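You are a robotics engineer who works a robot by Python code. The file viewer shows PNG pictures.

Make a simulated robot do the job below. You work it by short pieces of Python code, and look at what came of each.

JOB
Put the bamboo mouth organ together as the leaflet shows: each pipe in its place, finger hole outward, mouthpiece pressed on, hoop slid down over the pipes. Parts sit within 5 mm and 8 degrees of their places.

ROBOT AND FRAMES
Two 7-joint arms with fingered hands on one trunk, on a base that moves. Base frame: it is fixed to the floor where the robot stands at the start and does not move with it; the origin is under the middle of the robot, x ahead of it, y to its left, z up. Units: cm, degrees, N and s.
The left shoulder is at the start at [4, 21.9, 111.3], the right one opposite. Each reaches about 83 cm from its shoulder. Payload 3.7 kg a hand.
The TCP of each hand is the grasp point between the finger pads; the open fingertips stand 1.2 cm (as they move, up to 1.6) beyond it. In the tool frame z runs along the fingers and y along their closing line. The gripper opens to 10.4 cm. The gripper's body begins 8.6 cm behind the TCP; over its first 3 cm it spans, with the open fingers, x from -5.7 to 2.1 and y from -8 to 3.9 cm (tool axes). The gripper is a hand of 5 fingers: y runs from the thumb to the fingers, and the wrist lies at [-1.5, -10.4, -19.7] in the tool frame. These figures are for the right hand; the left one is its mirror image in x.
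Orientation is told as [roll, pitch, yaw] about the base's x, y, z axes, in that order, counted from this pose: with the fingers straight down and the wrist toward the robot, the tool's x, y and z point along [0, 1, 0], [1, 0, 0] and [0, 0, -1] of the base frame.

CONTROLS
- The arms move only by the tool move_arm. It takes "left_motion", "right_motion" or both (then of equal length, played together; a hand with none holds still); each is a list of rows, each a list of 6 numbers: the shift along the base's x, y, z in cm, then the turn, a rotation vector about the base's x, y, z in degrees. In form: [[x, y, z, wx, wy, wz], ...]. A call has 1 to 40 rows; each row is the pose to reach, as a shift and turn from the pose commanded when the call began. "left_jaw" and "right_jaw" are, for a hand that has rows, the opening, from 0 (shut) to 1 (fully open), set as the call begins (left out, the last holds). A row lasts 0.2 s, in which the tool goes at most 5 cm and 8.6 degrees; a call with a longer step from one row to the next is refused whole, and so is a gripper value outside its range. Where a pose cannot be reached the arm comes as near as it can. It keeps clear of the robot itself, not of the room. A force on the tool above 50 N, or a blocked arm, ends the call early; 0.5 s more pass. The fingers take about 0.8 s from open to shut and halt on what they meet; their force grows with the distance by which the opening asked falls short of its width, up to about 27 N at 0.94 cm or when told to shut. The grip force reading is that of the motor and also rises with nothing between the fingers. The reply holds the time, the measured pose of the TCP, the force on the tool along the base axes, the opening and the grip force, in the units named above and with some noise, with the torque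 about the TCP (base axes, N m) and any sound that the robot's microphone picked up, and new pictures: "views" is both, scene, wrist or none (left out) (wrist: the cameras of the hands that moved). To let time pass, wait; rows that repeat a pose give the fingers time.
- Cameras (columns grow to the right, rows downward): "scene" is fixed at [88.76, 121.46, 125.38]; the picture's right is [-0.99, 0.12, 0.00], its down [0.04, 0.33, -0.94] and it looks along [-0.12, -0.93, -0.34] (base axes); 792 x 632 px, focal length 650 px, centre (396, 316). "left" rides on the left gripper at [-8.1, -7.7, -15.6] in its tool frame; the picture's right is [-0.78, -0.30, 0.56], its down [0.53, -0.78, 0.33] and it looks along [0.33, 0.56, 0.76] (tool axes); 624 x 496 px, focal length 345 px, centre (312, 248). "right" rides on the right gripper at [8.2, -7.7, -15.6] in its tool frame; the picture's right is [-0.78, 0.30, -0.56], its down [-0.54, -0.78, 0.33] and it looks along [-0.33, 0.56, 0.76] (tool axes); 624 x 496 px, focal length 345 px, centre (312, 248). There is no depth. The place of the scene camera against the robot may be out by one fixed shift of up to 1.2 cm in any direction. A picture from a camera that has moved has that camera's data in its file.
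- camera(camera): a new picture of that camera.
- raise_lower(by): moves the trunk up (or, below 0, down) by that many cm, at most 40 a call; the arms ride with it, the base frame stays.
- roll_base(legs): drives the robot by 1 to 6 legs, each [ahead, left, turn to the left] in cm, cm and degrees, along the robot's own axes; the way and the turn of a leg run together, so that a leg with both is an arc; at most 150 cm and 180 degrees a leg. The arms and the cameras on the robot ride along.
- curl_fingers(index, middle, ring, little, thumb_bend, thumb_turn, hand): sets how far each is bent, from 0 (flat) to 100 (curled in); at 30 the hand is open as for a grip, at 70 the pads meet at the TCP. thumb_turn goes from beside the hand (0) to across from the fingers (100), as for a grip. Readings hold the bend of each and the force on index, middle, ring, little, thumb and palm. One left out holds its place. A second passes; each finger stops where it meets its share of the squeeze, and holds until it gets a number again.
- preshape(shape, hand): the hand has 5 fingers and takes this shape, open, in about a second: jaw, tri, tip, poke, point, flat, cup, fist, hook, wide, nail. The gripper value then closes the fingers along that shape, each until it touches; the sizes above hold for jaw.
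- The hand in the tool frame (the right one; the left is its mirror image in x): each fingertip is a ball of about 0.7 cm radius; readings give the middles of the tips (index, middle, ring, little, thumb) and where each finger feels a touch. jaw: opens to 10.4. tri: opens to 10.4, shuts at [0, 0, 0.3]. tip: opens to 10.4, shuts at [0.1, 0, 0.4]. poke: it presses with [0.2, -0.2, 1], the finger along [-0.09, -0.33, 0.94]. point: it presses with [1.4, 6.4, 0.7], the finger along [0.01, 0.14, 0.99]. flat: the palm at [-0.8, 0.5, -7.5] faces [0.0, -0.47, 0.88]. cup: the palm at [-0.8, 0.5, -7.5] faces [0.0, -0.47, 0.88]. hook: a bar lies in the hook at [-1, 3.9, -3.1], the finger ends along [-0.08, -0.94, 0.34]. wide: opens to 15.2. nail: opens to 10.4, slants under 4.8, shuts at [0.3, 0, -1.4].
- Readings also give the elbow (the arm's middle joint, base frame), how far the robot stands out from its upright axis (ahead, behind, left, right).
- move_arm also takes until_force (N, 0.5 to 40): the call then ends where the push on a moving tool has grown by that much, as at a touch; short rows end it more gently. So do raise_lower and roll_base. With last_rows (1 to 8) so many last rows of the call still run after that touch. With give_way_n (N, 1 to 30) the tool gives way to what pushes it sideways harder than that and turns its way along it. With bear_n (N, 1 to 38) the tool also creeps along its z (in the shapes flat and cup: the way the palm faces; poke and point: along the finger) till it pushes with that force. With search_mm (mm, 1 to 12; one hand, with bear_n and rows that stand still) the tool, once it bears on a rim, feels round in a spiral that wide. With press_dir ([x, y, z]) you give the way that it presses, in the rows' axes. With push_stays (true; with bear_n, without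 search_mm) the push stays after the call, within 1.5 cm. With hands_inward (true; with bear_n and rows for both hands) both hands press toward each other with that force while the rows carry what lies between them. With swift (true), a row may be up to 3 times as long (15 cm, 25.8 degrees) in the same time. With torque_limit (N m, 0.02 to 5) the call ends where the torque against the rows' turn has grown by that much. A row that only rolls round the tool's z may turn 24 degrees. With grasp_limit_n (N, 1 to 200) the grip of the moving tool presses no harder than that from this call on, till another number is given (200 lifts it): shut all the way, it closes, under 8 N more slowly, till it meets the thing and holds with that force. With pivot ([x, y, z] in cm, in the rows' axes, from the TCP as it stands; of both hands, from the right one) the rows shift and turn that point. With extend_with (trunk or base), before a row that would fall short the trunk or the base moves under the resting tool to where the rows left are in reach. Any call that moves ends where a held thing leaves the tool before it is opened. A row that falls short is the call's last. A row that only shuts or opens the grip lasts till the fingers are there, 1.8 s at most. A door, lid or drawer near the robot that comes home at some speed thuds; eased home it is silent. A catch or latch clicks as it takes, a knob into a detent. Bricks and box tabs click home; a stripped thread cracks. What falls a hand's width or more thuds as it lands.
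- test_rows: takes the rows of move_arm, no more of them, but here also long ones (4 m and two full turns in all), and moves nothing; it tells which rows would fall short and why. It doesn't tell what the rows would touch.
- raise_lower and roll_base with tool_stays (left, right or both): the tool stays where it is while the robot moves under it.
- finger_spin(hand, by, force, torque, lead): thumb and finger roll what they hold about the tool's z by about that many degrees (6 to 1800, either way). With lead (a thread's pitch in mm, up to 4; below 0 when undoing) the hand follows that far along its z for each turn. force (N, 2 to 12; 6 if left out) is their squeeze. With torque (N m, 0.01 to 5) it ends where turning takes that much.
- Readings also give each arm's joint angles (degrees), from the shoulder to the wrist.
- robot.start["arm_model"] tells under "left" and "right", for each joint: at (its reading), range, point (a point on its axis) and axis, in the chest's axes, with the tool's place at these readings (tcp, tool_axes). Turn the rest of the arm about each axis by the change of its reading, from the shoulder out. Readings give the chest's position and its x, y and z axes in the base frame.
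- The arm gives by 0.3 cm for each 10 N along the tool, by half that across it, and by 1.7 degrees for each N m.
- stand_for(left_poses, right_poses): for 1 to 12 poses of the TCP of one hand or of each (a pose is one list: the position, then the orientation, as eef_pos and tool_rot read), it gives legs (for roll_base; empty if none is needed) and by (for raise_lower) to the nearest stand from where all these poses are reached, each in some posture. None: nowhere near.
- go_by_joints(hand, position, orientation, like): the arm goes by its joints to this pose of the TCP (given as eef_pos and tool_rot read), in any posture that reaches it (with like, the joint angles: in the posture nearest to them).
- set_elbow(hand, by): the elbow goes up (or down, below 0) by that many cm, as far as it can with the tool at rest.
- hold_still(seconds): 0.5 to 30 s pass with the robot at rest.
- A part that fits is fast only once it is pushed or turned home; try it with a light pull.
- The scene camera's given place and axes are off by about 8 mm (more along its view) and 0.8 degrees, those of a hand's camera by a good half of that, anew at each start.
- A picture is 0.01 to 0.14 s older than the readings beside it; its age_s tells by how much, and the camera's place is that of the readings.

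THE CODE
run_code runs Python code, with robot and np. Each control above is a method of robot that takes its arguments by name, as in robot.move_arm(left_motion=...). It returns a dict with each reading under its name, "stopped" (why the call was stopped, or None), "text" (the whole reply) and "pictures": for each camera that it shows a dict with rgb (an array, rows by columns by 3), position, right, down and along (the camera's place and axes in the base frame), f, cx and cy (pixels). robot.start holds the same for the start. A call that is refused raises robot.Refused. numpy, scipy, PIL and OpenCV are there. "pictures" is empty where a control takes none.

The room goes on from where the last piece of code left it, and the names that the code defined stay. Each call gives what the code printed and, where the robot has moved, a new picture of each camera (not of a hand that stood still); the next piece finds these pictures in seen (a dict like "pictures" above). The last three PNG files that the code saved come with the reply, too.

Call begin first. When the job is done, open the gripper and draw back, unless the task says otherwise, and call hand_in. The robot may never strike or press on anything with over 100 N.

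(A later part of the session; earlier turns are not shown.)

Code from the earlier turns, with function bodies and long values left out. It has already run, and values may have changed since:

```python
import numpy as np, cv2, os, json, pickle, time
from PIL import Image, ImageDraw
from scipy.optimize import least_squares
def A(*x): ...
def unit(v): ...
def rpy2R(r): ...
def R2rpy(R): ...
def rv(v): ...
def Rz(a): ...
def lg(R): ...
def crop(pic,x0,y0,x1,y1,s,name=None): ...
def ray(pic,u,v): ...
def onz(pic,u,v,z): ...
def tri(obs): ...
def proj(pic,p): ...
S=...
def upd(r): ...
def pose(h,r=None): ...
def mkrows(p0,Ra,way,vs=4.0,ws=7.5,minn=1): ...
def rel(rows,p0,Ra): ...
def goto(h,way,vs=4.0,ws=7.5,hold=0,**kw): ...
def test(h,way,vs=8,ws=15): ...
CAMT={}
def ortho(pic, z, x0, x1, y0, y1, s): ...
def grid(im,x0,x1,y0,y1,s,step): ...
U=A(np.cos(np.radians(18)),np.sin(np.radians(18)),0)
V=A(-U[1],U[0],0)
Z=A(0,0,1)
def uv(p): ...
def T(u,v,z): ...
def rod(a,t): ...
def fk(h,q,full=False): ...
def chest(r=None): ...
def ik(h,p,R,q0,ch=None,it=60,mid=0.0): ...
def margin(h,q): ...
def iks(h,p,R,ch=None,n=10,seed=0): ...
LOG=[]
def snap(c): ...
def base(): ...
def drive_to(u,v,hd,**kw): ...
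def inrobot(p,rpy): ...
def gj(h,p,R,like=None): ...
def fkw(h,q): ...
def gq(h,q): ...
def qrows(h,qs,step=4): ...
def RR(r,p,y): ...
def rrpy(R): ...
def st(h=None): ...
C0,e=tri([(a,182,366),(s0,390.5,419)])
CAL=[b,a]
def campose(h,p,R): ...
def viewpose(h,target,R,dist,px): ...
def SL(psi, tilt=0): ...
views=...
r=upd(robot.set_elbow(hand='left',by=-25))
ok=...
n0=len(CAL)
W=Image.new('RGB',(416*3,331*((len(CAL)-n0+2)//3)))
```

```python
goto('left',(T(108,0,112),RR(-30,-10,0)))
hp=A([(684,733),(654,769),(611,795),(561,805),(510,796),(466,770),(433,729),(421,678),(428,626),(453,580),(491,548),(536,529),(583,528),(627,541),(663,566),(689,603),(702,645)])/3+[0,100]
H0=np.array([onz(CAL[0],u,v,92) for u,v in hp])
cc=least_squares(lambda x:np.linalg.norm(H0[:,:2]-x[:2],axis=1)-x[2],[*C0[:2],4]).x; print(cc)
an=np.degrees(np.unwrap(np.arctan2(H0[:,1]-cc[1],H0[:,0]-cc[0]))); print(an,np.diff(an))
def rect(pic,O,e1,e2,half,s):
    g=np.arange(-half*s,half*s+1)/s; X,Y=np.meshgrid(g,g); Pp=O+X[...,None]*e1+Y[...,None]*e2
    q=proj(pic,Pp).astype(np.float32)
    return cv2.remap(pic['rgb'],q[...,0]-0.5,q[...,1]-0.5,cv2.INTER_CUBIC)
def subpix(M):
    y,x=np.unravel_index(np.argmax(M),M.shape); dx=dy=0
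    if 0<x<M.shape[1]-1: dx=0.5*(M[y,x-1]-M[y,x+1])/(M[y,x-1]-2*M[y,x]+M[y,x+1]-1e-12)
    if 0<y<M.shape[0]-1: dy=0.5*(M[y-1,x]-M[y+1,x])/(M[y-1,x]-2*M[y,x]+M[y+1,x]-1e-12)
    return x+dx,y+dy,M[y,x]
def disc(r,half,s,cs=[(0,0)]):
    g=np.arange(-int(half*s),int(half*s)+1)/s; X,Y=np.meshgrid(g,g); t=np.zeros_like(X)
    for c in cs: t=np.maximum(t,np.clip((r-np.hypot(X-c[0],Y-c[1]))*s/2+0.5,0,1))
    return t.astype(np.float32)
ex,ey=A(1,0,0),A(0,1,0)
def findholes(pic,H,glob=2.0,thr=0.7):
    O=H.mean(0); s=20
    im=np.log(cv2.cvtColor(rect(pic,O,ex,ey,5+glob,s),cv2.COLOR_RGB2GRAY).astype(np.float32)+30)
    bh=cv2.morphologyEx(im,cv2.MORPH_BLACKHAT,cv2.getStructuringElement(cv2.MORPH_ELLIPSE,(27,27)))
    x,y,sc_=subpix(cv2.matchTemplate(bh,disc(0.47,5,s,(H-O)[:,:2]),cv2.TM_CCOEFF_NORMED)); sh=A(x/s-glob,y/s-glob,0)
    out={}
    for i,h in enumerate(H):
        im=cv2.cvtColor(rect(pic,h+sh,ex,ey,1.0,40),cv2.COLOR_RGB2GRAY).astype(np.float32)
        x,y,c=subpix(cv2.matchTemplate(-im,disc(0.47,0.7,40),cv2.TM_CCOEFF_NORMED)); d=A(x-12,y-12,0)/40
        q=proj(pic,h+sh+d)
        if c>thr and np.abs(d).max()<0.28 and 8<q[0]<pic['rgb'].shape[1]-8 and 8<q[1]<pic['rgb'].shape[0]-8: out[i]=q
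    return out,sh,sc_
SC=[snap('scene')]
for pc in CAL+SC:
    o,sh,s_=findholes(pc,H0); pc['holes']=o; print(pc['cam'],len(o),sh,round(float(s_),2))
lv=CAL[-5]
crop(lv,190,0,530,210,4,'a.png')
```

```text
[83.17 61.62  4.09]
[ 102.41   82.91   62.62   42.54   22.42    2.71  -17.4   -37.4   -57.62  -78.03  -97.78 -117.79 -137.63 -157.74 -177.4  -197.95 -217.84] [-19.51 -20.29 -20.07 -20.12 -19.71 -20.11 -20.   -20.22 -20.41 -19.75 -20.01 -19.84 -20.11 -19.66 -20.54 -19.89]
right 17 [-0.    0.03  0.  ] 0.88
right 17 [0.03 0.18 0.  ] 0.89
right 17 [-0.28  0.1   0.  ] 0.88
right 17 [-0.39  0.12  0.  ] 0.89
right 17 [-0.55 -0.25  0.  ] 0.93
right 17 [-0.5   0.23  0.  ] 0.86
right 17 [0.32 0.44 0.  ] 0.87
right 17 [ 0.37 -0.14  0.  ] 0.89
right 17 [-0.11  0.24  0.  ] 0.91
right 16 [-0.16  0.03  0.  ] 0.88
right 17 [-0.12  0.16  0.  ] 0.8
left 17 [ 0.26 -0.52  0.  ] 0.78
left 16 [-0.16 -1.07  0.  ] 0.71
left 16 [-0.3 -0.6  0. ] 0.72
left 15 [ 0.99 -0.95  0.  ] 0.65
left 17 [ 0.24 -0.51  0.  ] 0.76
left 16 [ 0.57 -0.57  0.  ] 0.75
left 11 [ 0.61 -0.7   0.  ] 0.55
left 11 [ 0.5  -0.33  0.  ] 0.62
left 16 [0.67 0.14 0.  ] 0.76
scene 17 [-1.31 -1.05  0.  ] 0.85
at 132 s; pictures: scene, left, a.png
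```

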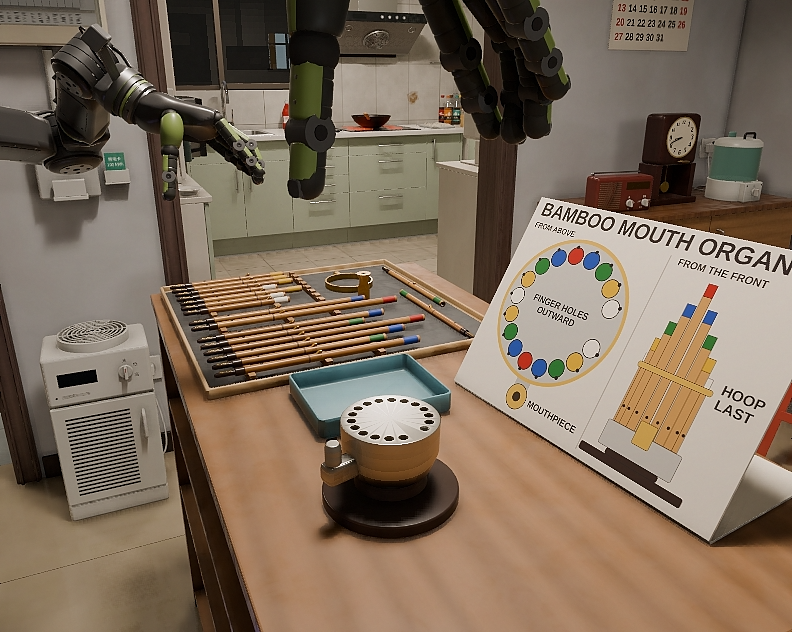

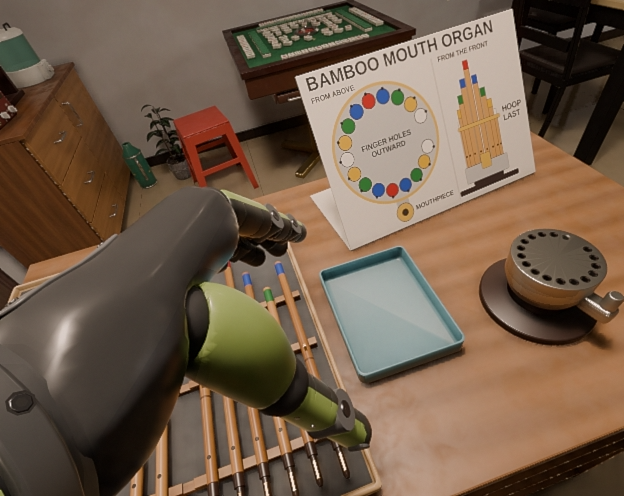

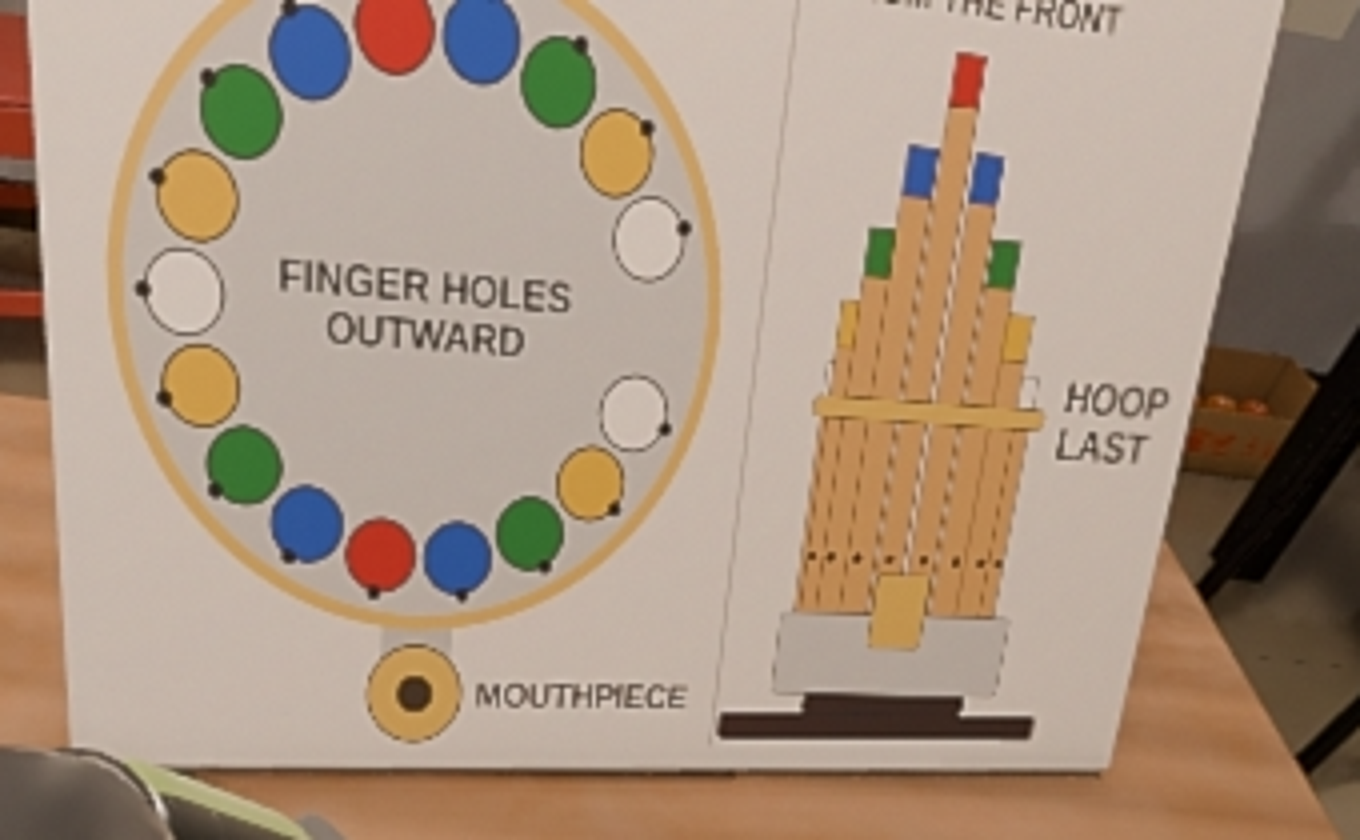

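```python
lp={0:(634,412),1:(590,483),2:(530,533),3:(457,557),4:(381,554),5:(307,523),6:(244,464),7:(201,385),8:(184,291),9:(197,195),10:(241,111),11:(309,52),13:(482,38),14:(558,82),15:(617,152),16:(649,239)}
rp={0:(250,164),2:(213,171),4:(177,151),6:(155,112),8:(161,68),10:(196,43),11:(219,43),13:(260,70),14:(271,90),16:(273,134)}
Lp={i:tri([(lv,lp[i][0]/4+190,lp[i][1]/4),(CAL[10],*rp[i])]) for i in rp}
def ringL(x):
    R=rv(x[3:6])@np.c_[V,unit(Z*0.87-U*0.5),np.cross(V,unit(Z*0.87-U*0.5))]; a=np.radians(-20-20*np.arange(17))
    return x[:3]+x[6]*(np.cos(a)[:,None]*R[:,0]+np.sin(a)[:,None]*R[:,1]),R
xl=least_squares(lambda x:np.concatenate([ringL(x)[0][i]-Lp[i][0] for i in Lp]),np.r_[np.mean([Lp[i][0] for i in Lp],0),0,0,0,8]); print(xl.x,np.abs(xl.fun).max())
L0,RL=ringL(xl.x); rd=xl.x[6]*0.155
CI=[2,3,4,5,6,10,11,12,13,14]
def chroma(im):
    im=im.astype(np.float32); return (im.max(2)-im.min(2))/(im.max(2)+10)
def findleaf(pic,L,RL,glob=2.5):
    O=L.mean(0); s=10; e1,e2=RL[:,0],RL[:,1]
    if (O-pic['position'])@pic['along']<5: return {},0,0
    im=chroma(rect(pic,O,e1,e2,11+glob,s)); cs=np.c_[(L-O)@e1,(L-O)@e2][CI]
    x,y,sc_=subpix(cv2.matchTemplate(im,disc(rd,11,s,cs),cv2.TM_CCOEFF_NORMED)); sh=(x/s-glob)*e1+(y/s-glob)*e2
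    out={}
    for i in CI:
        im=rect(pic,L[i]+sh,e1,e2,2.0,20).astype(np.float32); c0=im[35:46,35:46].mean((0,1))
        sim=-np.minimum(np.linalg.norm(im-c0,axis=2),70)
        x,y,c=subpix(cv2.matchTemplate(sim.astype(np.float32),disc(rd,1.5,20),cv2.TM_CCOEFF_NORMED)); d=((x-10)*e1+(y-10)*e2)/20
        q=proj(pic,L[i]+sh+d); col=int(np.argmax(c0)); want={2:1,6:1,10:1,14:1,4:0,12:0}.get(i,2)
        if c>0.88 and col==want and np.linalg.norm(d)<0.45 and 18<q[0]<pic['rgb'].shape[1]-18 and 18<q[1]<pic['rgb'].shape[0]-18: out[i]=q
    return out,sh,sc_
for pc in CAL+SC:
    o,sh,s_=findleaf(pc,L0,RL); pc['leaf']=o; print(pc['cam'],len(o),np.round(sh,2),round(float(s_),2))
def ringH(x):
    a=np.radians(x[4]-20*np.arange(17)); return np.c_[x[0]+x[3]*np.cos(a),x[1]+x[3]*np.sin(a),np.full(17,x[2])]
def Mof(pc): 
    M=np.c_[pc['right'],pc['down'],pc['along']]; u_,_,vt=np.linalg.svd(M); return u_@vt
def corr(pc,c,mode='cam'):
    if mode=='cam' or pc['cam']=='scene': p=pc['position'];M=Mof(pc)
    else:
        h=pc['cam']; pt,R=pose(h,pc['st']); t,Rc=CAMT[h]; p=pt+R@t; M=R@Rc
    M2=M@rv(c[3:6]); d=dict(pc); d.update(position=p+M@c[:3],right=M2[:,0],down=M2[:,1],along=M2[:,2],f=pc['f']*(1+c[6]/100)); return d
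def resid(x,mode,per=False):
    H=ringH(x[:5]);L,_=ringL(x[5:12]);cs=dict(left=x[12:19],right=x[19:26],scene=x[26:33]);out=[]
    for pc in CAL+SC:
        c=corr(pc,cs[pc['cam']],mode); r=[proj(c,H[i])-q for i,q in pc['holes'].items()]+[proj(c,L[i])-q for i,q in pc['leaf'].items()]
        out.append(np.array(r))
    if per: return out
    return np.r_[np.concatenate(out).ravel(),x[[18,25,32]]*20]
x0=np.r_[cc[:2],92,4.09,102.4,xl.x,np.zeros(21)]
for mode in ('eef','cam'):
    so=least_squares(resid,x0,args=(mode,),loss='soft_l1',f_scale=0.5); x=so.x
    print(mode,'rms',np.sqrt(np.mean(so.fun**2)),'\nchest',x[:5],'\nleft',x[12:19],'\nright',x[19:26],'\nscene',x[26:33])
    print([round(float(np.sqrt((r**2).mean())),2) for r in resid(x,mode,True)])
```

```text
[58.16 42.92 95.32 -0.91 -2.36  9.49  8.01] 0.15164806462318126
right 3 [-0.08 -0.13  0.22] 0.45
right 4 [-0.09  0.1   0.04] 0.72
right 4 [-0.2  -0.2   0.44] 0.63
right 6 [-0.07 -0.42  0.43] 0.67
right 0 [ 0.04  2.77 -2.2 ] 0.12
right 2 [-0.29 -0.07  0.46] 0.32
right 5 [-0.11 -0.22  0.33] 0.69
right 2 [ 0.02 -0.22  0.14] 0.42
right 3 [-0.09 -0.29  0.35] 0.44
right 9 [-0.28 -0.14  0.5 ] 0.7
right 7 [-0.03 -0.12  0.13] 0.72
left 1 [ 0.05 -0.19  0.07] 0.26
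left 0 [-0.04 -2.77  2.2 ] 0.1
left 0 [-0.1  -0.07  0.19] 0.22
left 2 [ 0.15 -0.34  0.05] 0.41
left 4 [ 0.02  0.18 -0.17] 0.66
left 8 [-0.05  0.37 -0.22] 0.68
left 3 [-0.13  0.49 -0.2 ] 0.39
left 6 [-0.18  0.44 -0.08] 0.7
left 4 [-0.15  0.48 -0.16] 0.69
scene 0 [-0.91 -0.15  1.41] 0.64
eef rms 0.596009770910764 
chest [ 82.67  61.34  91.51   4.09 101.61] 
left [-0.11 -0.44 -0.48  0.02  0.48  0.14 -0.  ] 
right [-0.83  0.    0.27 -0.3   0.43  0.72  0.  ] 
scene [-0.79  0.18  0.29 -0.58  0.05 -0.07 -0.  ]
[0.48, 0.44, 1.03, 1.03, 0.2, 0.33, 0.67, 0.71, 0.44, 0.72, 0.48, 0.61, 0.34, 0.47, 0.58, 0.46, 0.59, 0.49, 0.47, 0.66, 0.06]
cam rms 0.6221469328866279 
chest [ 82.9   61.34  91.5    4.09 101.77] 
left [-0.09 -0.06 -0.65  0.45  0.06  0.11  0.15] 
right [-0.52 -0.12  0.35 -0.08  0.32  0.63 -0.01] 
scene [-0.86  0.2   0.26 -0.58 -0.09 -0.12 -0.  ]
[0.92, 0.33, 0.26, 0.3, 0.63, 0.24, 0.17, 1.1, 0.63, 0.22, 0.15, 0.45, 0.12, 0.8, 0.82, 1.11, 0.38, 0.62, 0.89, 0.94, 0.06]
at 132 s; pictures: none, as the robot has not moved
```

```python
L1,RL1=ringL(x[5:12]); cs=dict(left=x[12:19],right=x[19:26],scene=x[26:33])
def findleaf2(pic,L,RL):
    e1,e2=RL[:,0],RL[:,1];out={}
    for i in CI:
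        if (L[i]-pic['position'])@pic['along']<5: continue
        im=rect(pic,L[i],e1,e2,2.0,20).astype(np.float32); c0=np.median(im[30:51,30:51].reshape(-1,3),0)
        want={2:1,6:1,10:1,14:1,4:0,12:0}.get(i,2); o=[k for k in range(3) if k!=want]
        f=im[...,want]-im[...,o].max(2); f0=c0[want]-c0[o].max()
        if f0<(70 if want==0 else 25): continue
        m=(f>f0*0.6).astype(np.uint8); n,lab=cv2.connectedComponents(m); 
        if lab[40,40]==0: continue
        m=(lab==lab[40,40]).astype(np.uint8); cn=max(cv2.findContours(m,cv2.RETR_EXTERNAL,cv2.CHAIN_APPROX_NONE)[0],key=len)[:,0].astype(float)
        so=least_squares(lambda z:np.linalg.norm(cn-z[:2],axis=1)-z[2],[40,40,24],loss='cauchy',f_scale=0.7)
        d=((so.x[0]-40)*e1+(so.x[1]-40)*e2)/20; q=proj(pic,L[i]+d)
        if np.percentile(np.abs(so.fun),90)<1.6 and 20<so.x[2]<28 and 18<q[0]<pic['rgb'].shape[1]-18 and 18<q[1]<pic['rgb'].shape[0]-18: out[i]=q
    return out
H1=ringH(x[:5])
for pc in CAL+SC:
    c=corr(pc,cs[pc['cam']]); pc['leaf']=findleaf2(c,L1,RL1); pc['holes']=findholes(c,H1,glob=0.6)[0]
print([len(pc['leaf']) for pc in CAL+SC])
XS={}
for mode in ('eef','cam'):
    so=least_squares(resid,x,args=(mode,),loss='soft_l1',f_scale=0.5); x=so.x; XS[mode]=x
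    print(mode,'rms',np.sqrt(np.mean(so.fun**2)),'\nchest',x[:5],'\nleft',x[12:19],'\nright',x[19:26],'\nscene',x[26:33])
    H=ringH(x[:5]);L,_=ringL(x[5:12]);cs=dict(left=x[12:19],right=x[19:26],scene=x[26:33])
    for pc in CAL:
        if len(pc['leaf'])<5: continue
        c=corr(pc,cs[pc['cam']],mode)
        def f(z):
            M=rv(z[3:])@Mof(c); c2=dict(c,position=c['position']+z[:3],right=M[:,0],down=M[:,1],along=M[:,2])
            return np.array([proj(c2,H[i])-q for i,q in pc['holes'].items()]+[proj(c2,L[i])-q for i,q in pc['leaf'].items()]).ravel()
        s2=least_squares(f,np.zeros(6),loss='soft_l1',f_scale=0.3); print('  ',pc['cam'],s2.x,round(np.sqrt(np.mean(s2.fun**2)),2))
```

```text
[6, 7, 7, 10, 0, 5, 10, 4, 5, 10, 10, 2, 0, 3, 5, 7, 10, 6, 10, 10, 10]
eef rms 0.591191458685828 
chest [ 82.67  61.34  91.53   4.09 101.69] 
left [-0.08 -0.31 -0.45  0.23  0.44  0.01 -0.  ] 
right [-0.79  0.02  0.25 -0.22  0.37  0.68 -0.  ] 
scene [-0.79  0.05  0.28 -0.67  0.03 -0.22 -0.  ]
   right [-0.01  0.06 -0.01 -0.04 -0.11  0.05] 0.08
   right [-0.04 -0.01  0.09  0.01 -0.02  0.05] 0.06
   right [ 0.01 -0.09  0.14  0.01 -0.05 -0.04] 0.05
   right [-0.1   0.09  0.05  0.08  0.    0.05] 0.07
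   right [ 0.08 -0.01 -0.01  0.01  0.09 -0.06] 0.05
   right [-0.02  0.06  0.09  0.18  0.02  0.02] 0.13
   right [0.11 0.03 0.01 0.02 0.15 0.04] 0.04
   right [-0.03 -0.06  0.14  0.13 -0.22  0.16] 0.05
   right [-0.    0.02 -0.08 -0.02 -0.01  0.21] 0.05
   left [-0.03 -0.02 -0.13  0.02  0.19 -0.13] 0.04
   left [-0.06  0.03 -0.11 -0.07  0.11 -0.04] 0.14
   left [ 0.09  0.09  0.08 -0.13 -0.06 -0.03] 0.06
   left [ 0.02 -0.14  0.16 -0.11 -0.2  -0.18] 0.09
   left [-0.02  0.05 -0.06 -0.06 -0.   -0.08] 0.06
   left [-0.07 -0.11  0.04  0.06 -0.09  0.  ] 0.13
cam rms 0.6002784367593748 
chest [ 82.9   61.34  91.5    4.09 101.78] 
left [-0.08 -0.05 -0.63  0.47  0.07  0.06  0.18] 
right [-0.51 -0.11  0.35 -0.08  0.32  0.64 -0.01] 
scene [-0.93  0.24  0.08 -0.53 -0.03 -0.12 -0.  ]
   right [-0.17  0.16 -0.01 -0.21 -0.1   0.08] 0.08
   right [ 0.04  0.12  0.01 -0.13 -0.01  0.1 ] 0.06
   right [ 0.01 -0.01  0.01 -0.01 -0.01  0.02] 0.06
   right [ 0.09  0.01 -0.03 -0.03  0.19 -0.05] 0.06
   right [ 0.07  0.03  0.03 -0.01  0.12 -0.09] 0.05
   right [ 0.02  0.04  0.09  0.05 -0.07  0.02] 0.13
   right [ 0.06 -0.02 -0.09  0.03  0.05 -0.  ] 0.05
   right [-0.02 -0.03  0.02  0.03 -0.1  -0.03] 0.07
   right [ 0.11  0.11 -0.11 -0.14  0.18  0.01] 0.05
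   left [-0.1  -0.01  0.17  0.1  -0.16 -0.05] 0.06
   left [ 0.11  0.   -0.15  0.1   0.03 -0.01] 0.15
   left [-0.05  0.    0.12 -0.02 -0.14 -0.07] 0.07
   left [-0.02 -0.13  0.34 -0.02 -0.31 -0.23] 0.08
   left [-0.17 -0.14 -0.03 -0.06 -0.08 -0.15] 0.07
   left [-0.09 -0.19 -0.05  0.08  0.02 -0.01] 0.15
at 132 s; pictures: none, as the robot has not moved
```

```python
def rawpose(pc,w):
    h=pc['cam']
    if h=='scene': return pc['position'],Mof(pc)
    t,Rc=CAMT[h]; p1,M1=pc['position'],Mof(pc)
    pt,R=pose(h,pc['st']); p2,M2=pt+R@t,R@Rc
    c,Rh=chest(pc['st']); pf,Rf=fk(h,pc['st'][h+'_joint angles']); Rf=Rh@Rf; p3,M3=c+Rh@pf+Rf@t,Rf@Rc
    return w[0]*p1+w[1]*p2+w[2]*p3, rv(w[1]*lg(M2@M1.T)+w[2]*lg(M3@M1.T))@M1
for h in CAMT:
    u_,_,vt=np.linalg.svd(CAMT[h][1]); CAMT[h]=(CAMT[h][0],u_@vt)
def corr(pc,c,mode):
    key=('raw',mode)
    if key not in pc: pc[key]=rawpose(pc,mode)
    p,M=pc[key]
    M2=M@rv(c[3:6]); d=dict(pc); d.update(position=p+M@c[:3],right=M2[:,0],down=M2[:,1],along=M2[:,2],f=pc['f']*(1+c[6]/100)); return d
for mode in [(1,0,0),(0,1,0),(0,0,1),(.5,.5,0),(.34,.33,.33),(0,.5,.5),(.5,0,.5)]:
    so=least_squares(resid,x,args=(mode,),loss='soft_l1',f_scale=0.5); XS[mode]=so.x; y=so.x
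    print(mode,'rms',round(np.sqrt(np.mean(so.fun**2)),3),'chest',y[:5],'L',y[12:18],'R',y[19:25])
```

```text
(1, 0, 0) rms 0.6 chest [ 82.9   61.34  91.5    4.09 101.78] L [-0.08 -0.05 -0.63  0.47  0.07  0.06] R [-0.51 -0.11  0.35 -0.08  0.32  0.64]
(0, 1, 0) rms 0.591 chest [ 82.67  61.34  91.53   4.09 101.69] L [-0.08 -0.31 -0.45  0.23  0.44  0.01] R [-0.79  0.02  0.25 -0.22  0.38  0.68]
(0, 0, 1) rms 0.704 chest [ 82.69  61.54  91.56   4.12 102.06] L [-0.04 -0.16 -0.65  0.44  0.25 -0.15] R [-0.52 -0.09 -0.03 -0.17  0.1   0.15]
(0.5, 0.5, 0) rms 0.45 chest [ 82.78  61.33  91.52   4.09 101.71] L [-0.08 -0.19 -0.51  0.34  0.26  0.07] R [-0.64 -0.05  0.32 -0.16  0.34  0.67]
(0.34, 0.33, 0.33) rms 0.443 chest [ 82.75  61.4   91.54   4.1  101.83] L [-0.05 -0.19 -0.57  0.36  0.23 -0.01] R [-0.61 -0.05  0.22 -0.15  0.26  0.5 ]
(0, 0.5, 0.5) rms 0.512 chest [ 82.69  61.43  91.54   4.11 101.86] L [-0.04 -0.25 -0.57  0.3   0.3  -0.05] R [-0.67 -0.01  0.14 -0.19  0.24  0.44]
(0.5, 0, 0.5) rms 0.527 chest [ 82.79  61.44  91.54   4.11 101.93] L [-0.05 -0.13 -0.64  0.42  0.14 -0.05] R [-0.52 -0.09  0.17 -0.12  0.21  0.39]
at 132 s; pictures: none, as the robot has not moved
```

```python
MODE=(.5,.5,0); XC=XS[MODE]; CS=dict(left=XC[12:19],right=XC[19:26],scene=XC[26:33]); HH=ringH(XC[:5]); LL,RLL=ringL(XC[5:12]); CC=XC[:3].copy()
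pickle.dump(dict(XC=XC,CAMT=CAMT),open('cal.pkl','wb'))
def cam(pc): return corr(pc,CS[pc['cam']],MODE)
def look(c): return cam(snap(c))
print(uv(CC))
TV=[]
for tgt,R,d,px in [(T(96,-12,85),RR(0,10,0),32,(450,270)),(T(96,-38,85),RR(0,15,20),30,(450,270)),(T(96,-38,85),RR(-20,10,60),28,(450,270)),(T(92,-15,85),RR(-20,10,60),32,(450,270))]:
    p,R=viewpose('left',tgt,R,d,px); p[2]=max(p[2],94)
    t=test('left',(p,R))
    if not t.startswith('every'): print(uv(p),t[:150]); continue
    goto('left',(p,R)); TV.append(look('left')); st('left')
def orthoT(pic,z,u0,u1,v0,v1,s):
    # robot's view: up = -u, right = +v
    us=u0+np.arange(int((u1-u0)*s))/s; vs=v0+np.arange(int((v1-v0)*s))/s
    Uu,Vv=np.meshgrid(us,vs,indexing='ij'); Pp=Uu[...,None]*U+Vv[...,None]*V+z*Z
    q=proj(pic,Pp).astype(np.float32); q[((Pp-pic['position'])@pic['along'])<1]=-10
    return cv2.remap(pic['rgb'],q[...,0]-0.5,q[...,1]-0.5,cv2.INTER_CUBIC)
def gridT(im,u0,u1,v0,v1,s,step):
    im=Image.fromarray(im); d=ImageDraw.Draw(im)
    for u in np.arange(np.ceil(u0/step)*step,u1,step):
        for v in np.arange(np.ceil(v0/step)*step,v1,step):
            x,y=(v-v0)*s,(u-u0)*s; d.line([(x-4,y),(x+4,y)],fill=(0,255,255)); d.line([(x,y-4),(x,y+4)],fill=(0,255,255))
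        d.text((2,(u-u0)*s),'u%g'%u,fill=(255,255,0))
    for v in np.arange(np.ceil(v0/step)*step,v1,step): d.text(((v-v0)*s+2,2),'v%g'%v,fill=(255,255,0))
    return im
W=Image.new('RGB',(1248,992))
for i,pc in enumerate(TV): W.paste(Image.fromarray(pc['rgb']),(624*(i%2),496*(i//2)))
W.save('a.png')
```

```text
[97.68 32.75 91.52]
left uv [ 97.18 -18.07  99.61] rpy [ 0.2 10.  -0.1] F [-1.  -0.2 -0.3] op 10.38 q [ 73  47 -67  96  60 -83  45] elb [126. -38. 115.]
left uv [ 97.92 -44.05  98.15] rpy [-0.  14.9 20.3] F [ 0.5  0.5 -0.7] op 10.38 q [ 72  63 -63  70  69 -77  25] elb [132. -44. 117.]
left uv [104.63 -42.07  93.98] rpy [-20.1  10.   59.9] F [0.3 0.3 0. ] op 10.38 q [ 56  84 -67 104  56 -61  98] elb [144. -48. 119.]
left uv [102.47 -18.9   96.95] rpy [-20.    9.8  60. ] F [ 0.7  0.2 -0.5] op 10.38 q [ 63  53 -66 118  44 -97 124] elb [129. -41. 113.]
at 140 s; pictures: scene, left, a.png
```

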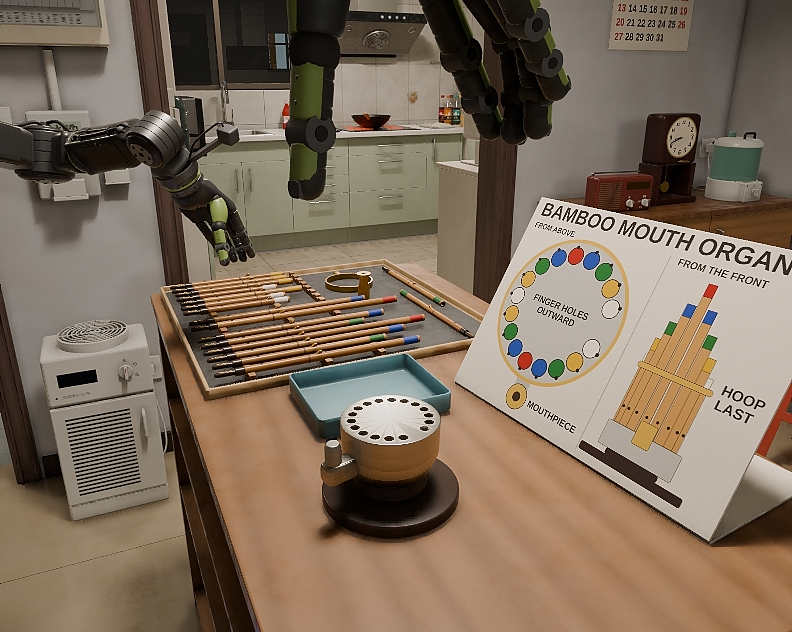

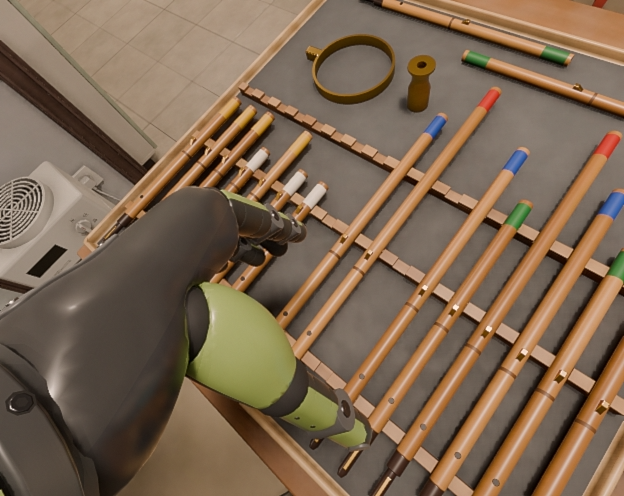

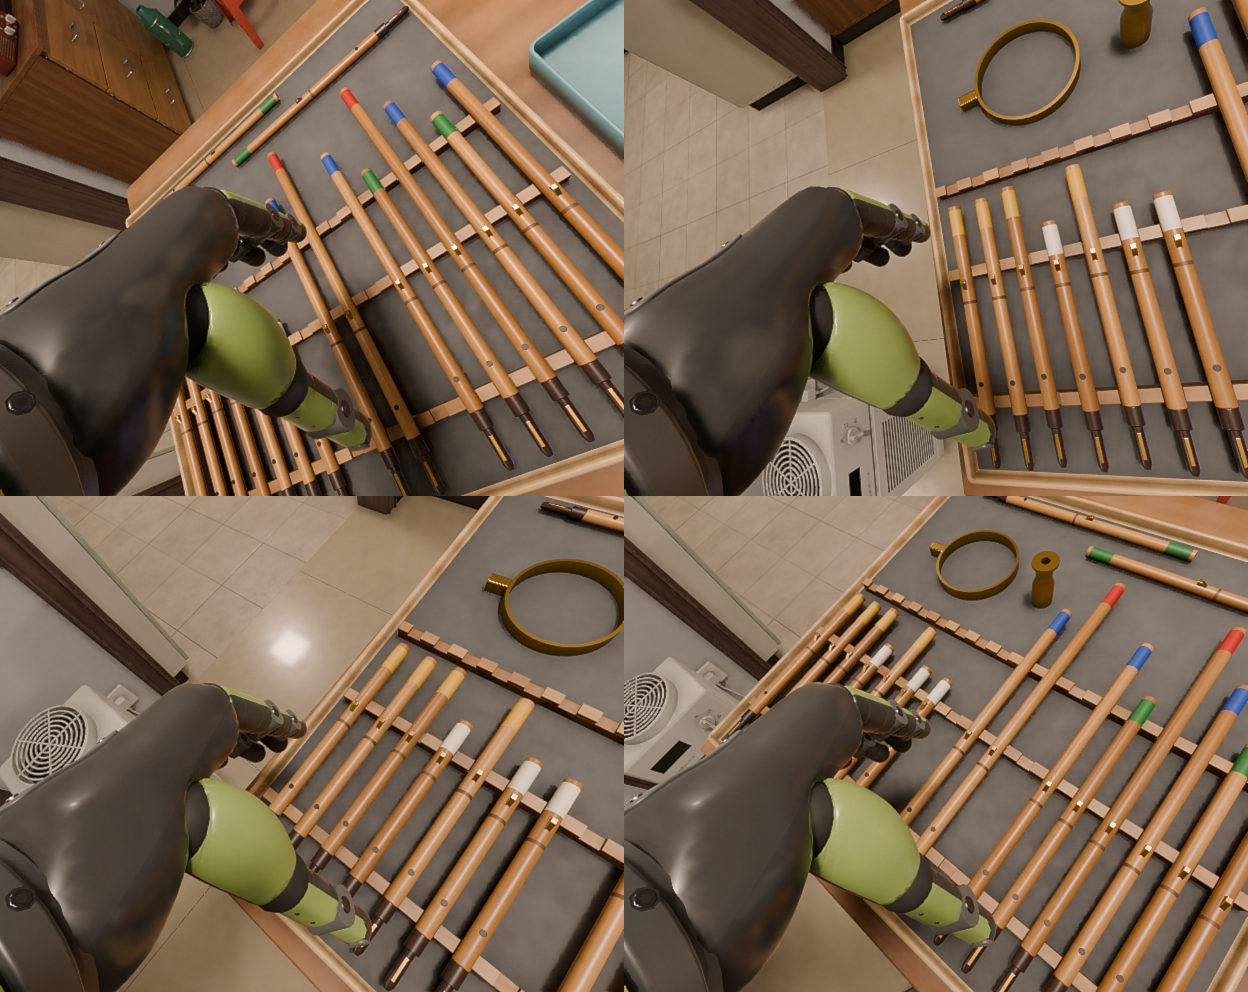

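```python
for a_,b_ in [((592,368),(484,437)),((543,371),(445,407)),((500,372),(411,382)),((460,374),(378,359))]:
    p,e=tri([(TV[1],*a_),(TV[2],*b_)]); print(uv(p),e)
for a_,b_ in [((456,380),(986-624,873-496)),((489,367),(1018-624,897-496))]:
    p,e=tri([(TV[0],*a_),(TV[3],*b_)]); print(uv(p),e)
zz=85.0
W=Image.new('RGB',(1320,900))
W.paste(gridT(orthoT(TV[1],zz,83,113,-52,-30,30),83,113,-52,-30,30,2),(0,0))
W.paste(gridT(orthoT(TV[2],zz,83,113,-52,-30,30),83,113,-52,-30,30,2),(660,0))
W.save('a.png')
W=Image.new('RGB',(1364,1100))
W.paste(gridT(orthoT(TV[0],zz,63,113,-30,1,22),63,113,-30,1,22,2),(0,0))
W.paste(gridT(orthoT(TV[3],zz,63,113,-30,1,22),63,113,-30,1,22,2),(682,0))
W.save('b.png')
```

```text
[103.81 -30.25  85.47] [0.01, 0.01]
[103.84 -33.08  85.39] [0.0, 0.0]
[103.9  -35.76  84.65] [0.06, 0.06]
[104.05 -38.67  83.8 ] [0.12, 0.12]
[103.7  -15.63  85.33] [0.0, 0.0]
[103.59 -12.68  87.54] [0.11, 0.11]
at 140 s; pictures: a.png, b.png
```

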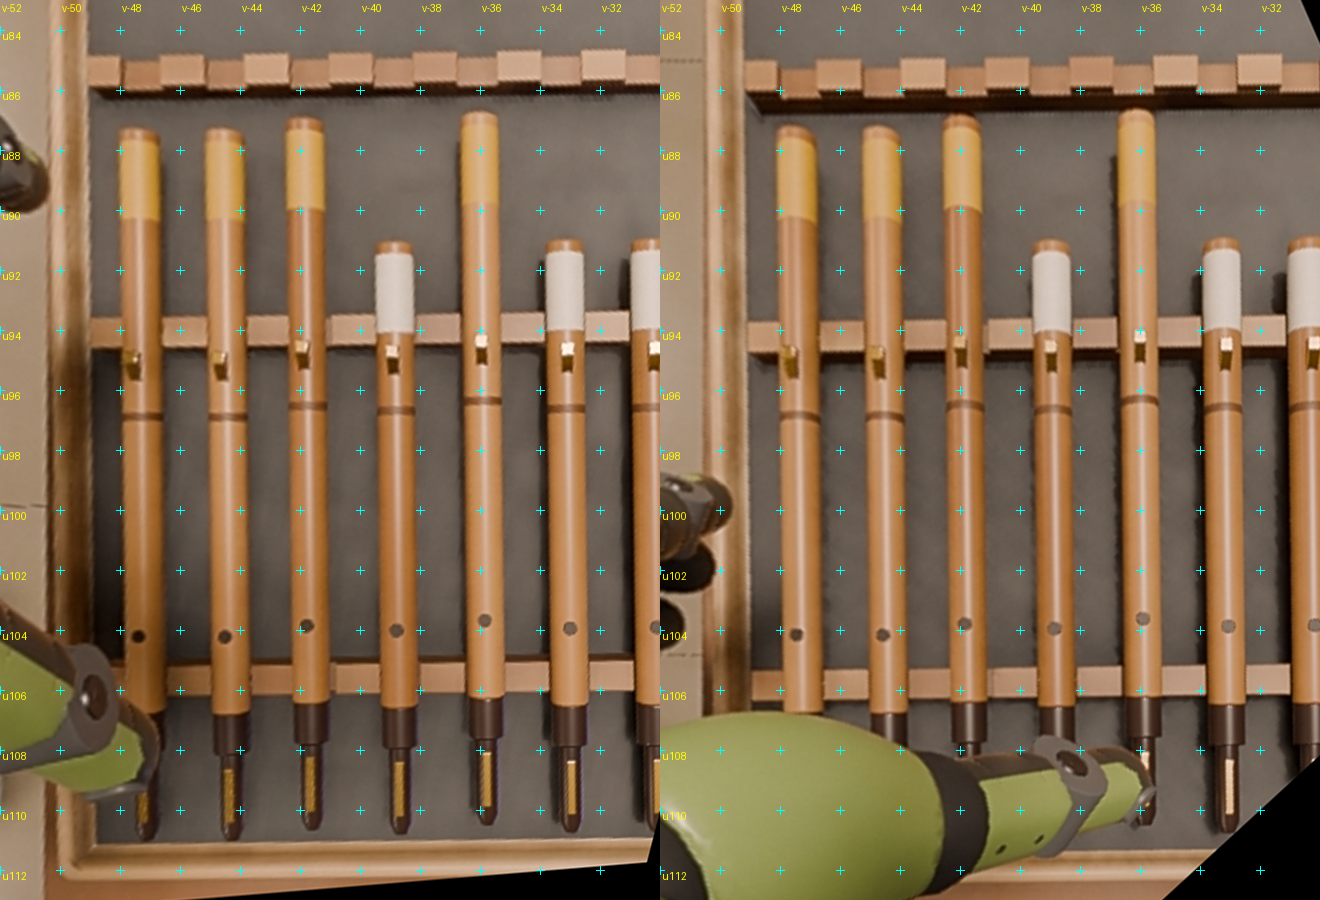

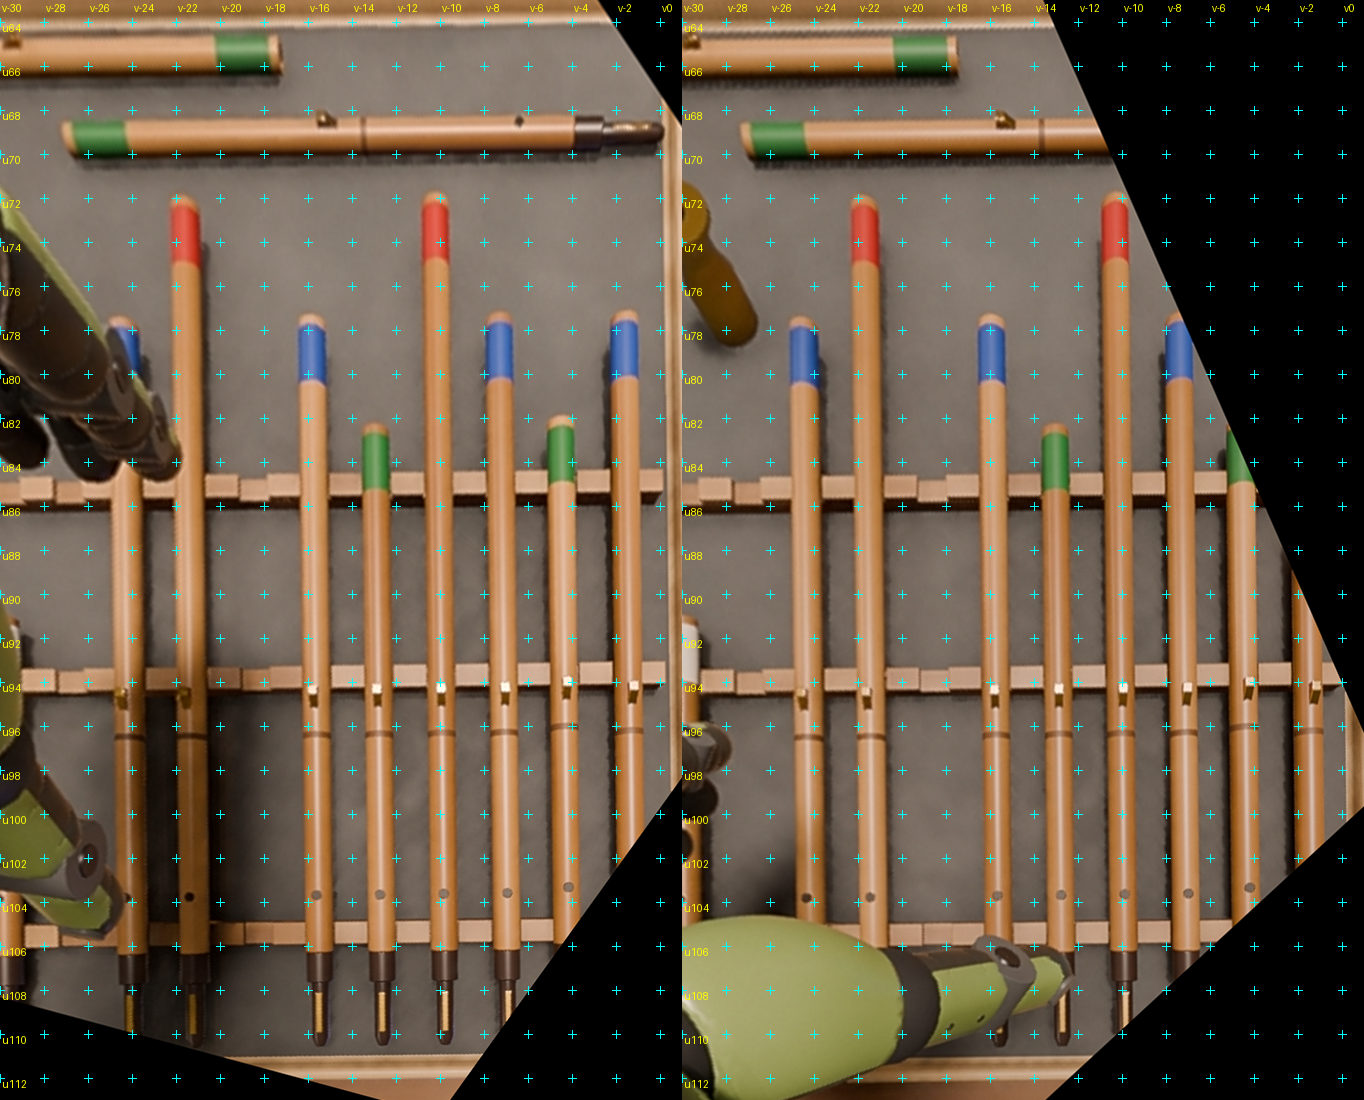

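```python
def jaw(h,val,n=1,**kw):
    return upd(robot.move_arm(**{h+'_motion':[[0]*6]*n,h+'_jaw':float(val)},**kw))
def tips(h): 
    r=S['last']; print(h,r[h+'_shape'],'op',r[h+'_opening'],'gf',r[h+'_grasp_force'],'bend',r[h+'_bend'],'ff',r[h+'_finger forces'],'\n   tips',r[h+'_fingertips'])
PH=T(110,64,116)
goto('right',(PH,RR(0,0,-25))); st('right')
ims=[]
def handshot():
    s=look('scene'); c=proj(s,pose('right')[0]); return crop(s,c[0]-200,c[1]-280,c[0]+200,c[1]+60,1.1)
for sh in ('jaw','tri','tip','nail'):
    upd(robot.preshape(shape=sh,hand='right')); jaw('right',0.15); tips('right'); ims.append(handshot())
W=Image.new('RGB',(880,748))
for i,im in enumerate(ims): W.paste(im,(440*(i%2),374*(i//2)))
W.save('a.png')
```

```text
right uv [110.06  64.16 115.85] rpy [ -0.1   0.3 -24.8] F [ 0.1  0.4 -0.1] op 10.41 q [128  91 -99  91  75 -84  22] elb [146.  59. 122.]
right jaw op 1.61 gf 0.1 bend [64.0, 64.0, 64.0, 64.0, 64.0, 100.0] ff [0.0, 0.0, 0.0, 0.0, 0.0, 0.0] 
   tips [[0.64, 1.47, 0.43], [-1.08, 1.53, 0.42], [-2.73, 1.46, 0.0], [-4.24, 1.69, -1.31], [0.01, -1.5, 0.17]]
right tri op 1.48 gf 0.1 bend [64.0, 64.0, 95.0, 96.0, 65.0, 100.0] ff [0.0, 0.1, 0.0, 0.0, 0.0, 0.0] 
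   tips [[0.81, 1.46, 0.32], [-0.9, 1.44, 0.46], [-2.48, -0.7, -5.5], [-3.69, -0.8, -6.16], [-0.04, -1.49, 0.26]]
right tip op 1.53 gf 0.0 bend [70.0, 93.0, 96.0, 97.0, 64.0, 100.0] ff [0.0, 0.0, 0.0, 0.0, 0.1, 0.1] 
   tips [[-0.01, 0.96, 0.31], [-0.85, -0.32, -4.86], [-2.5, -0.67, -5.61], [-3.6, -0.83, -6.09], [0.13, -1.24, 0.17]]
right nail op 1.46 gf 0.1 bend [74.0, 93.0, 95.0, 96.0, 50.0, 100.0] ff [0.0, 0.0, 0.0, 0.0, 0.1, 0.0] 
   tips [[0.28, 1.34, -1.51], [-0.84, -0.38, -4.79], [-2.5, -0.73, -5.59], [-3.6, -0.83, -6.09], [0.42, -1.4, -1.58]]
at 154 s; pictures: scene, right, a.png
```

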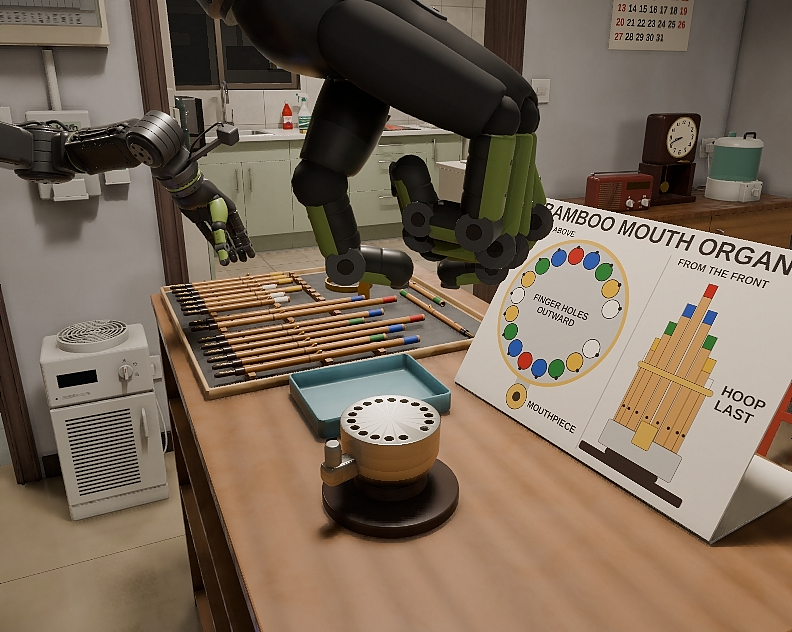

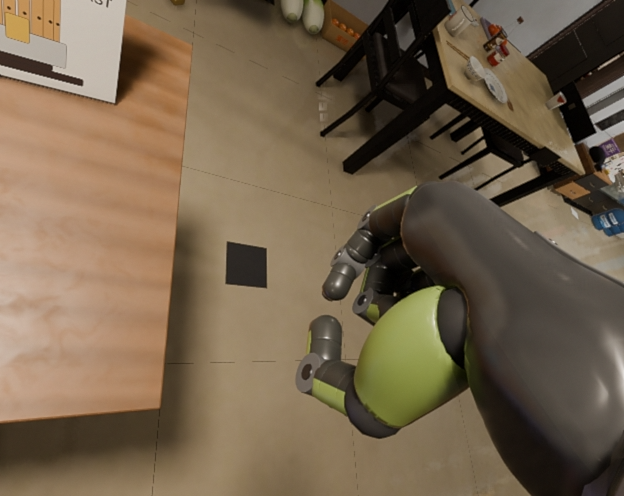

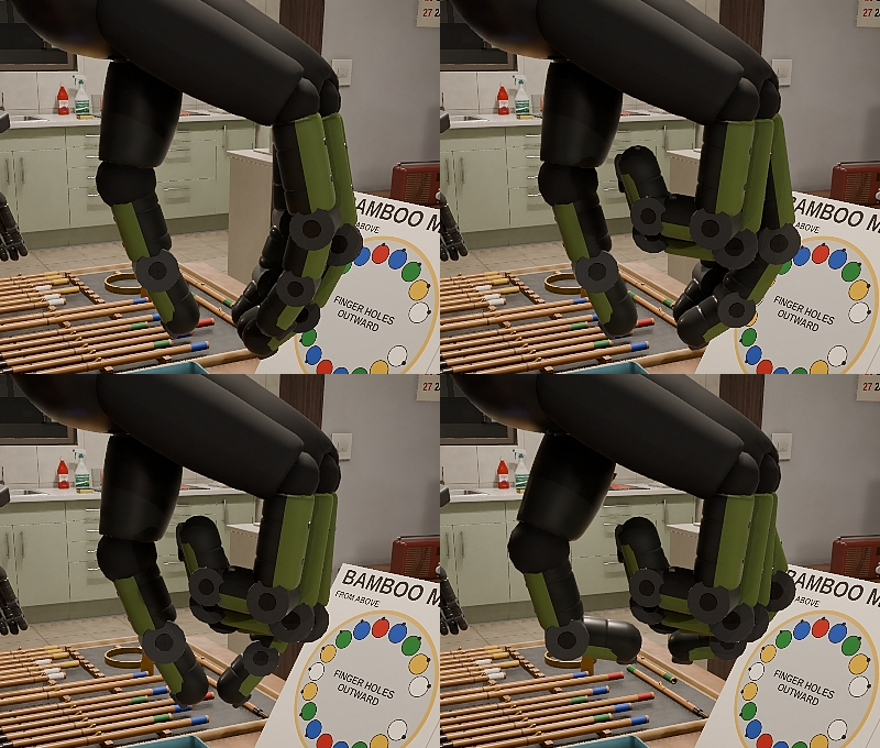

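```python
upd(robot.preshape(shape='tri',hand='right')); jaw('right',0.15)
upd(robot.preshape(shape='tri',hand='left')); jaw('left',0.15); tips('left')
NOM={};CM={}
for h in ('left','right'):
    ts=[];ws=[]
    for pc in LOG:
        if pc['cam']==h:
            p,R=pose(h,pc['st']); ts.append(R.T@(pc['position']-p)); ws.append(lg(R.T@Mof(pc)@CAMT[h][1].T))
    NOM[h]=(np.mean(ts,0),rv(np.mean(ws,0))@CAMT[h][1]); print(h,NOM[h][0],np.std(ts,0),np.mean(ws,0),np.std(ws,0))
    t=(NOM[h][0]+CAMT[h][0])/2; M=rv(np.mean(ws,0)/2)@CAMT[h][1]; c=CS[h]; CM[h]=(t+M@c[:3],M@rv(c[3:6])); print(' mount',CM[h][0])
def toolcam(h,rgb=None):
    t,M=CM[h]; return dict(position=t,right=M[:,0],down=M[:,1],along=M[:,2],f=345.3,cx=312.,cy=248.,rgb=rgb)
def toolof(c):
    t,M=CM[c['cam']]; R=Mof(c)@M.T; return c['position']-R@t,R
def overlay(pic,box,s,pts=[],circ=[],lines=[],col=(0,255,255)):
    x0,y0,x1,y1=[int(b) for b in box]; im=crop(pic,x0,y0,x1,y1,s); d=ImageDraw.Draw(im)
    f=lambda q:((q[0]-x0)*s,(q[1]-y0)*s)
    for p in pts:
        x,y=f(proj(pic,p)); d.line([(x-5,y),(x+5,y)],fill=col); d.line([(x,y-5),(x,y+5)],fill=col)
    for p,r in circ:
        n=unit(A(p)-pic['position']); e1=unit(np.cross(n,[0.1,0.2,1])); e2=np.cross(n,e1)
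        for a in np.linspace(0,6.283,40):
            x,y=f(proj(pic,A(p)+r*(np.cos(a)*e1+np.sin(a)*e2))); d.ellipse([x-.8,y-.8,x+.8,y+.8],fill=col)
    for l in lines: d.line([f(proj(pic,p)) for p in l],fill=col)
    return im
def hcat(ims,name=None):
    W=Image.new('RGB',(sum(i.width for i in ims),max(i.height for i in ims)));x=0
    for i in ims: W.paste(i,(x,0)); x+=i.width
    if name: W.save(name)
    return W
goto('left',[(T(100,-25,102),RR(0,0,0)),(T(100,-30.2,94),RR(0,0,-90))]); st('left')
ims=[]
for h in ('left','right'):
    c=look(h); tc=toolcam(h,c['rgb']); tp=A(S['last'][h+'_fingertips'])
    ims.append(overlay(tc,(260,270,370,380),6,circ=[(tp[i],0.7) for i in (0,1,4)]))
    if h=='left': TV.append(c)
hcat(ims,'a.png')
```

```text
left tri op 1.46 gf 0.0 bend [64.0, 64.0, 95.0, 96.0, 64.0, 100.0] ff [0.0, 0.0, 0.0, 0.1, 0.0, 0.1] 
   tips [[-0.86, 1.43, 0.37], [0.79, 1.52, 0.38], [2.52, -0.75, -5.54], [3.58, -0.74, -6.13], [0.03, -1.6, 0.32]]
left [ -8.13  -7.82 -15.49] [0.15 0.11 0.13] [ 0.05 -0.07  0.01] [0.07 0.06 0.07]
 mount [ -8.27  -7.9  -15.96]
right [  8.24  -7.84 -15.6 ] [0.1  0.19 0.09] [ 0.02  0.02 -0.04] [0.06 0.09 0.08]
 mount [  8.56  -7.62 -15.05]
left uv [ 99.88 -30.25  93.86] rpy [  0.1  -0.2 -90.1] F [0.8 0.2 0.7] op 1.52 q [ 67  51 -62  58 110 -88 -88] elb [128. -40. 114.]
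at 164 s; pictures: scene, left, a.png
```

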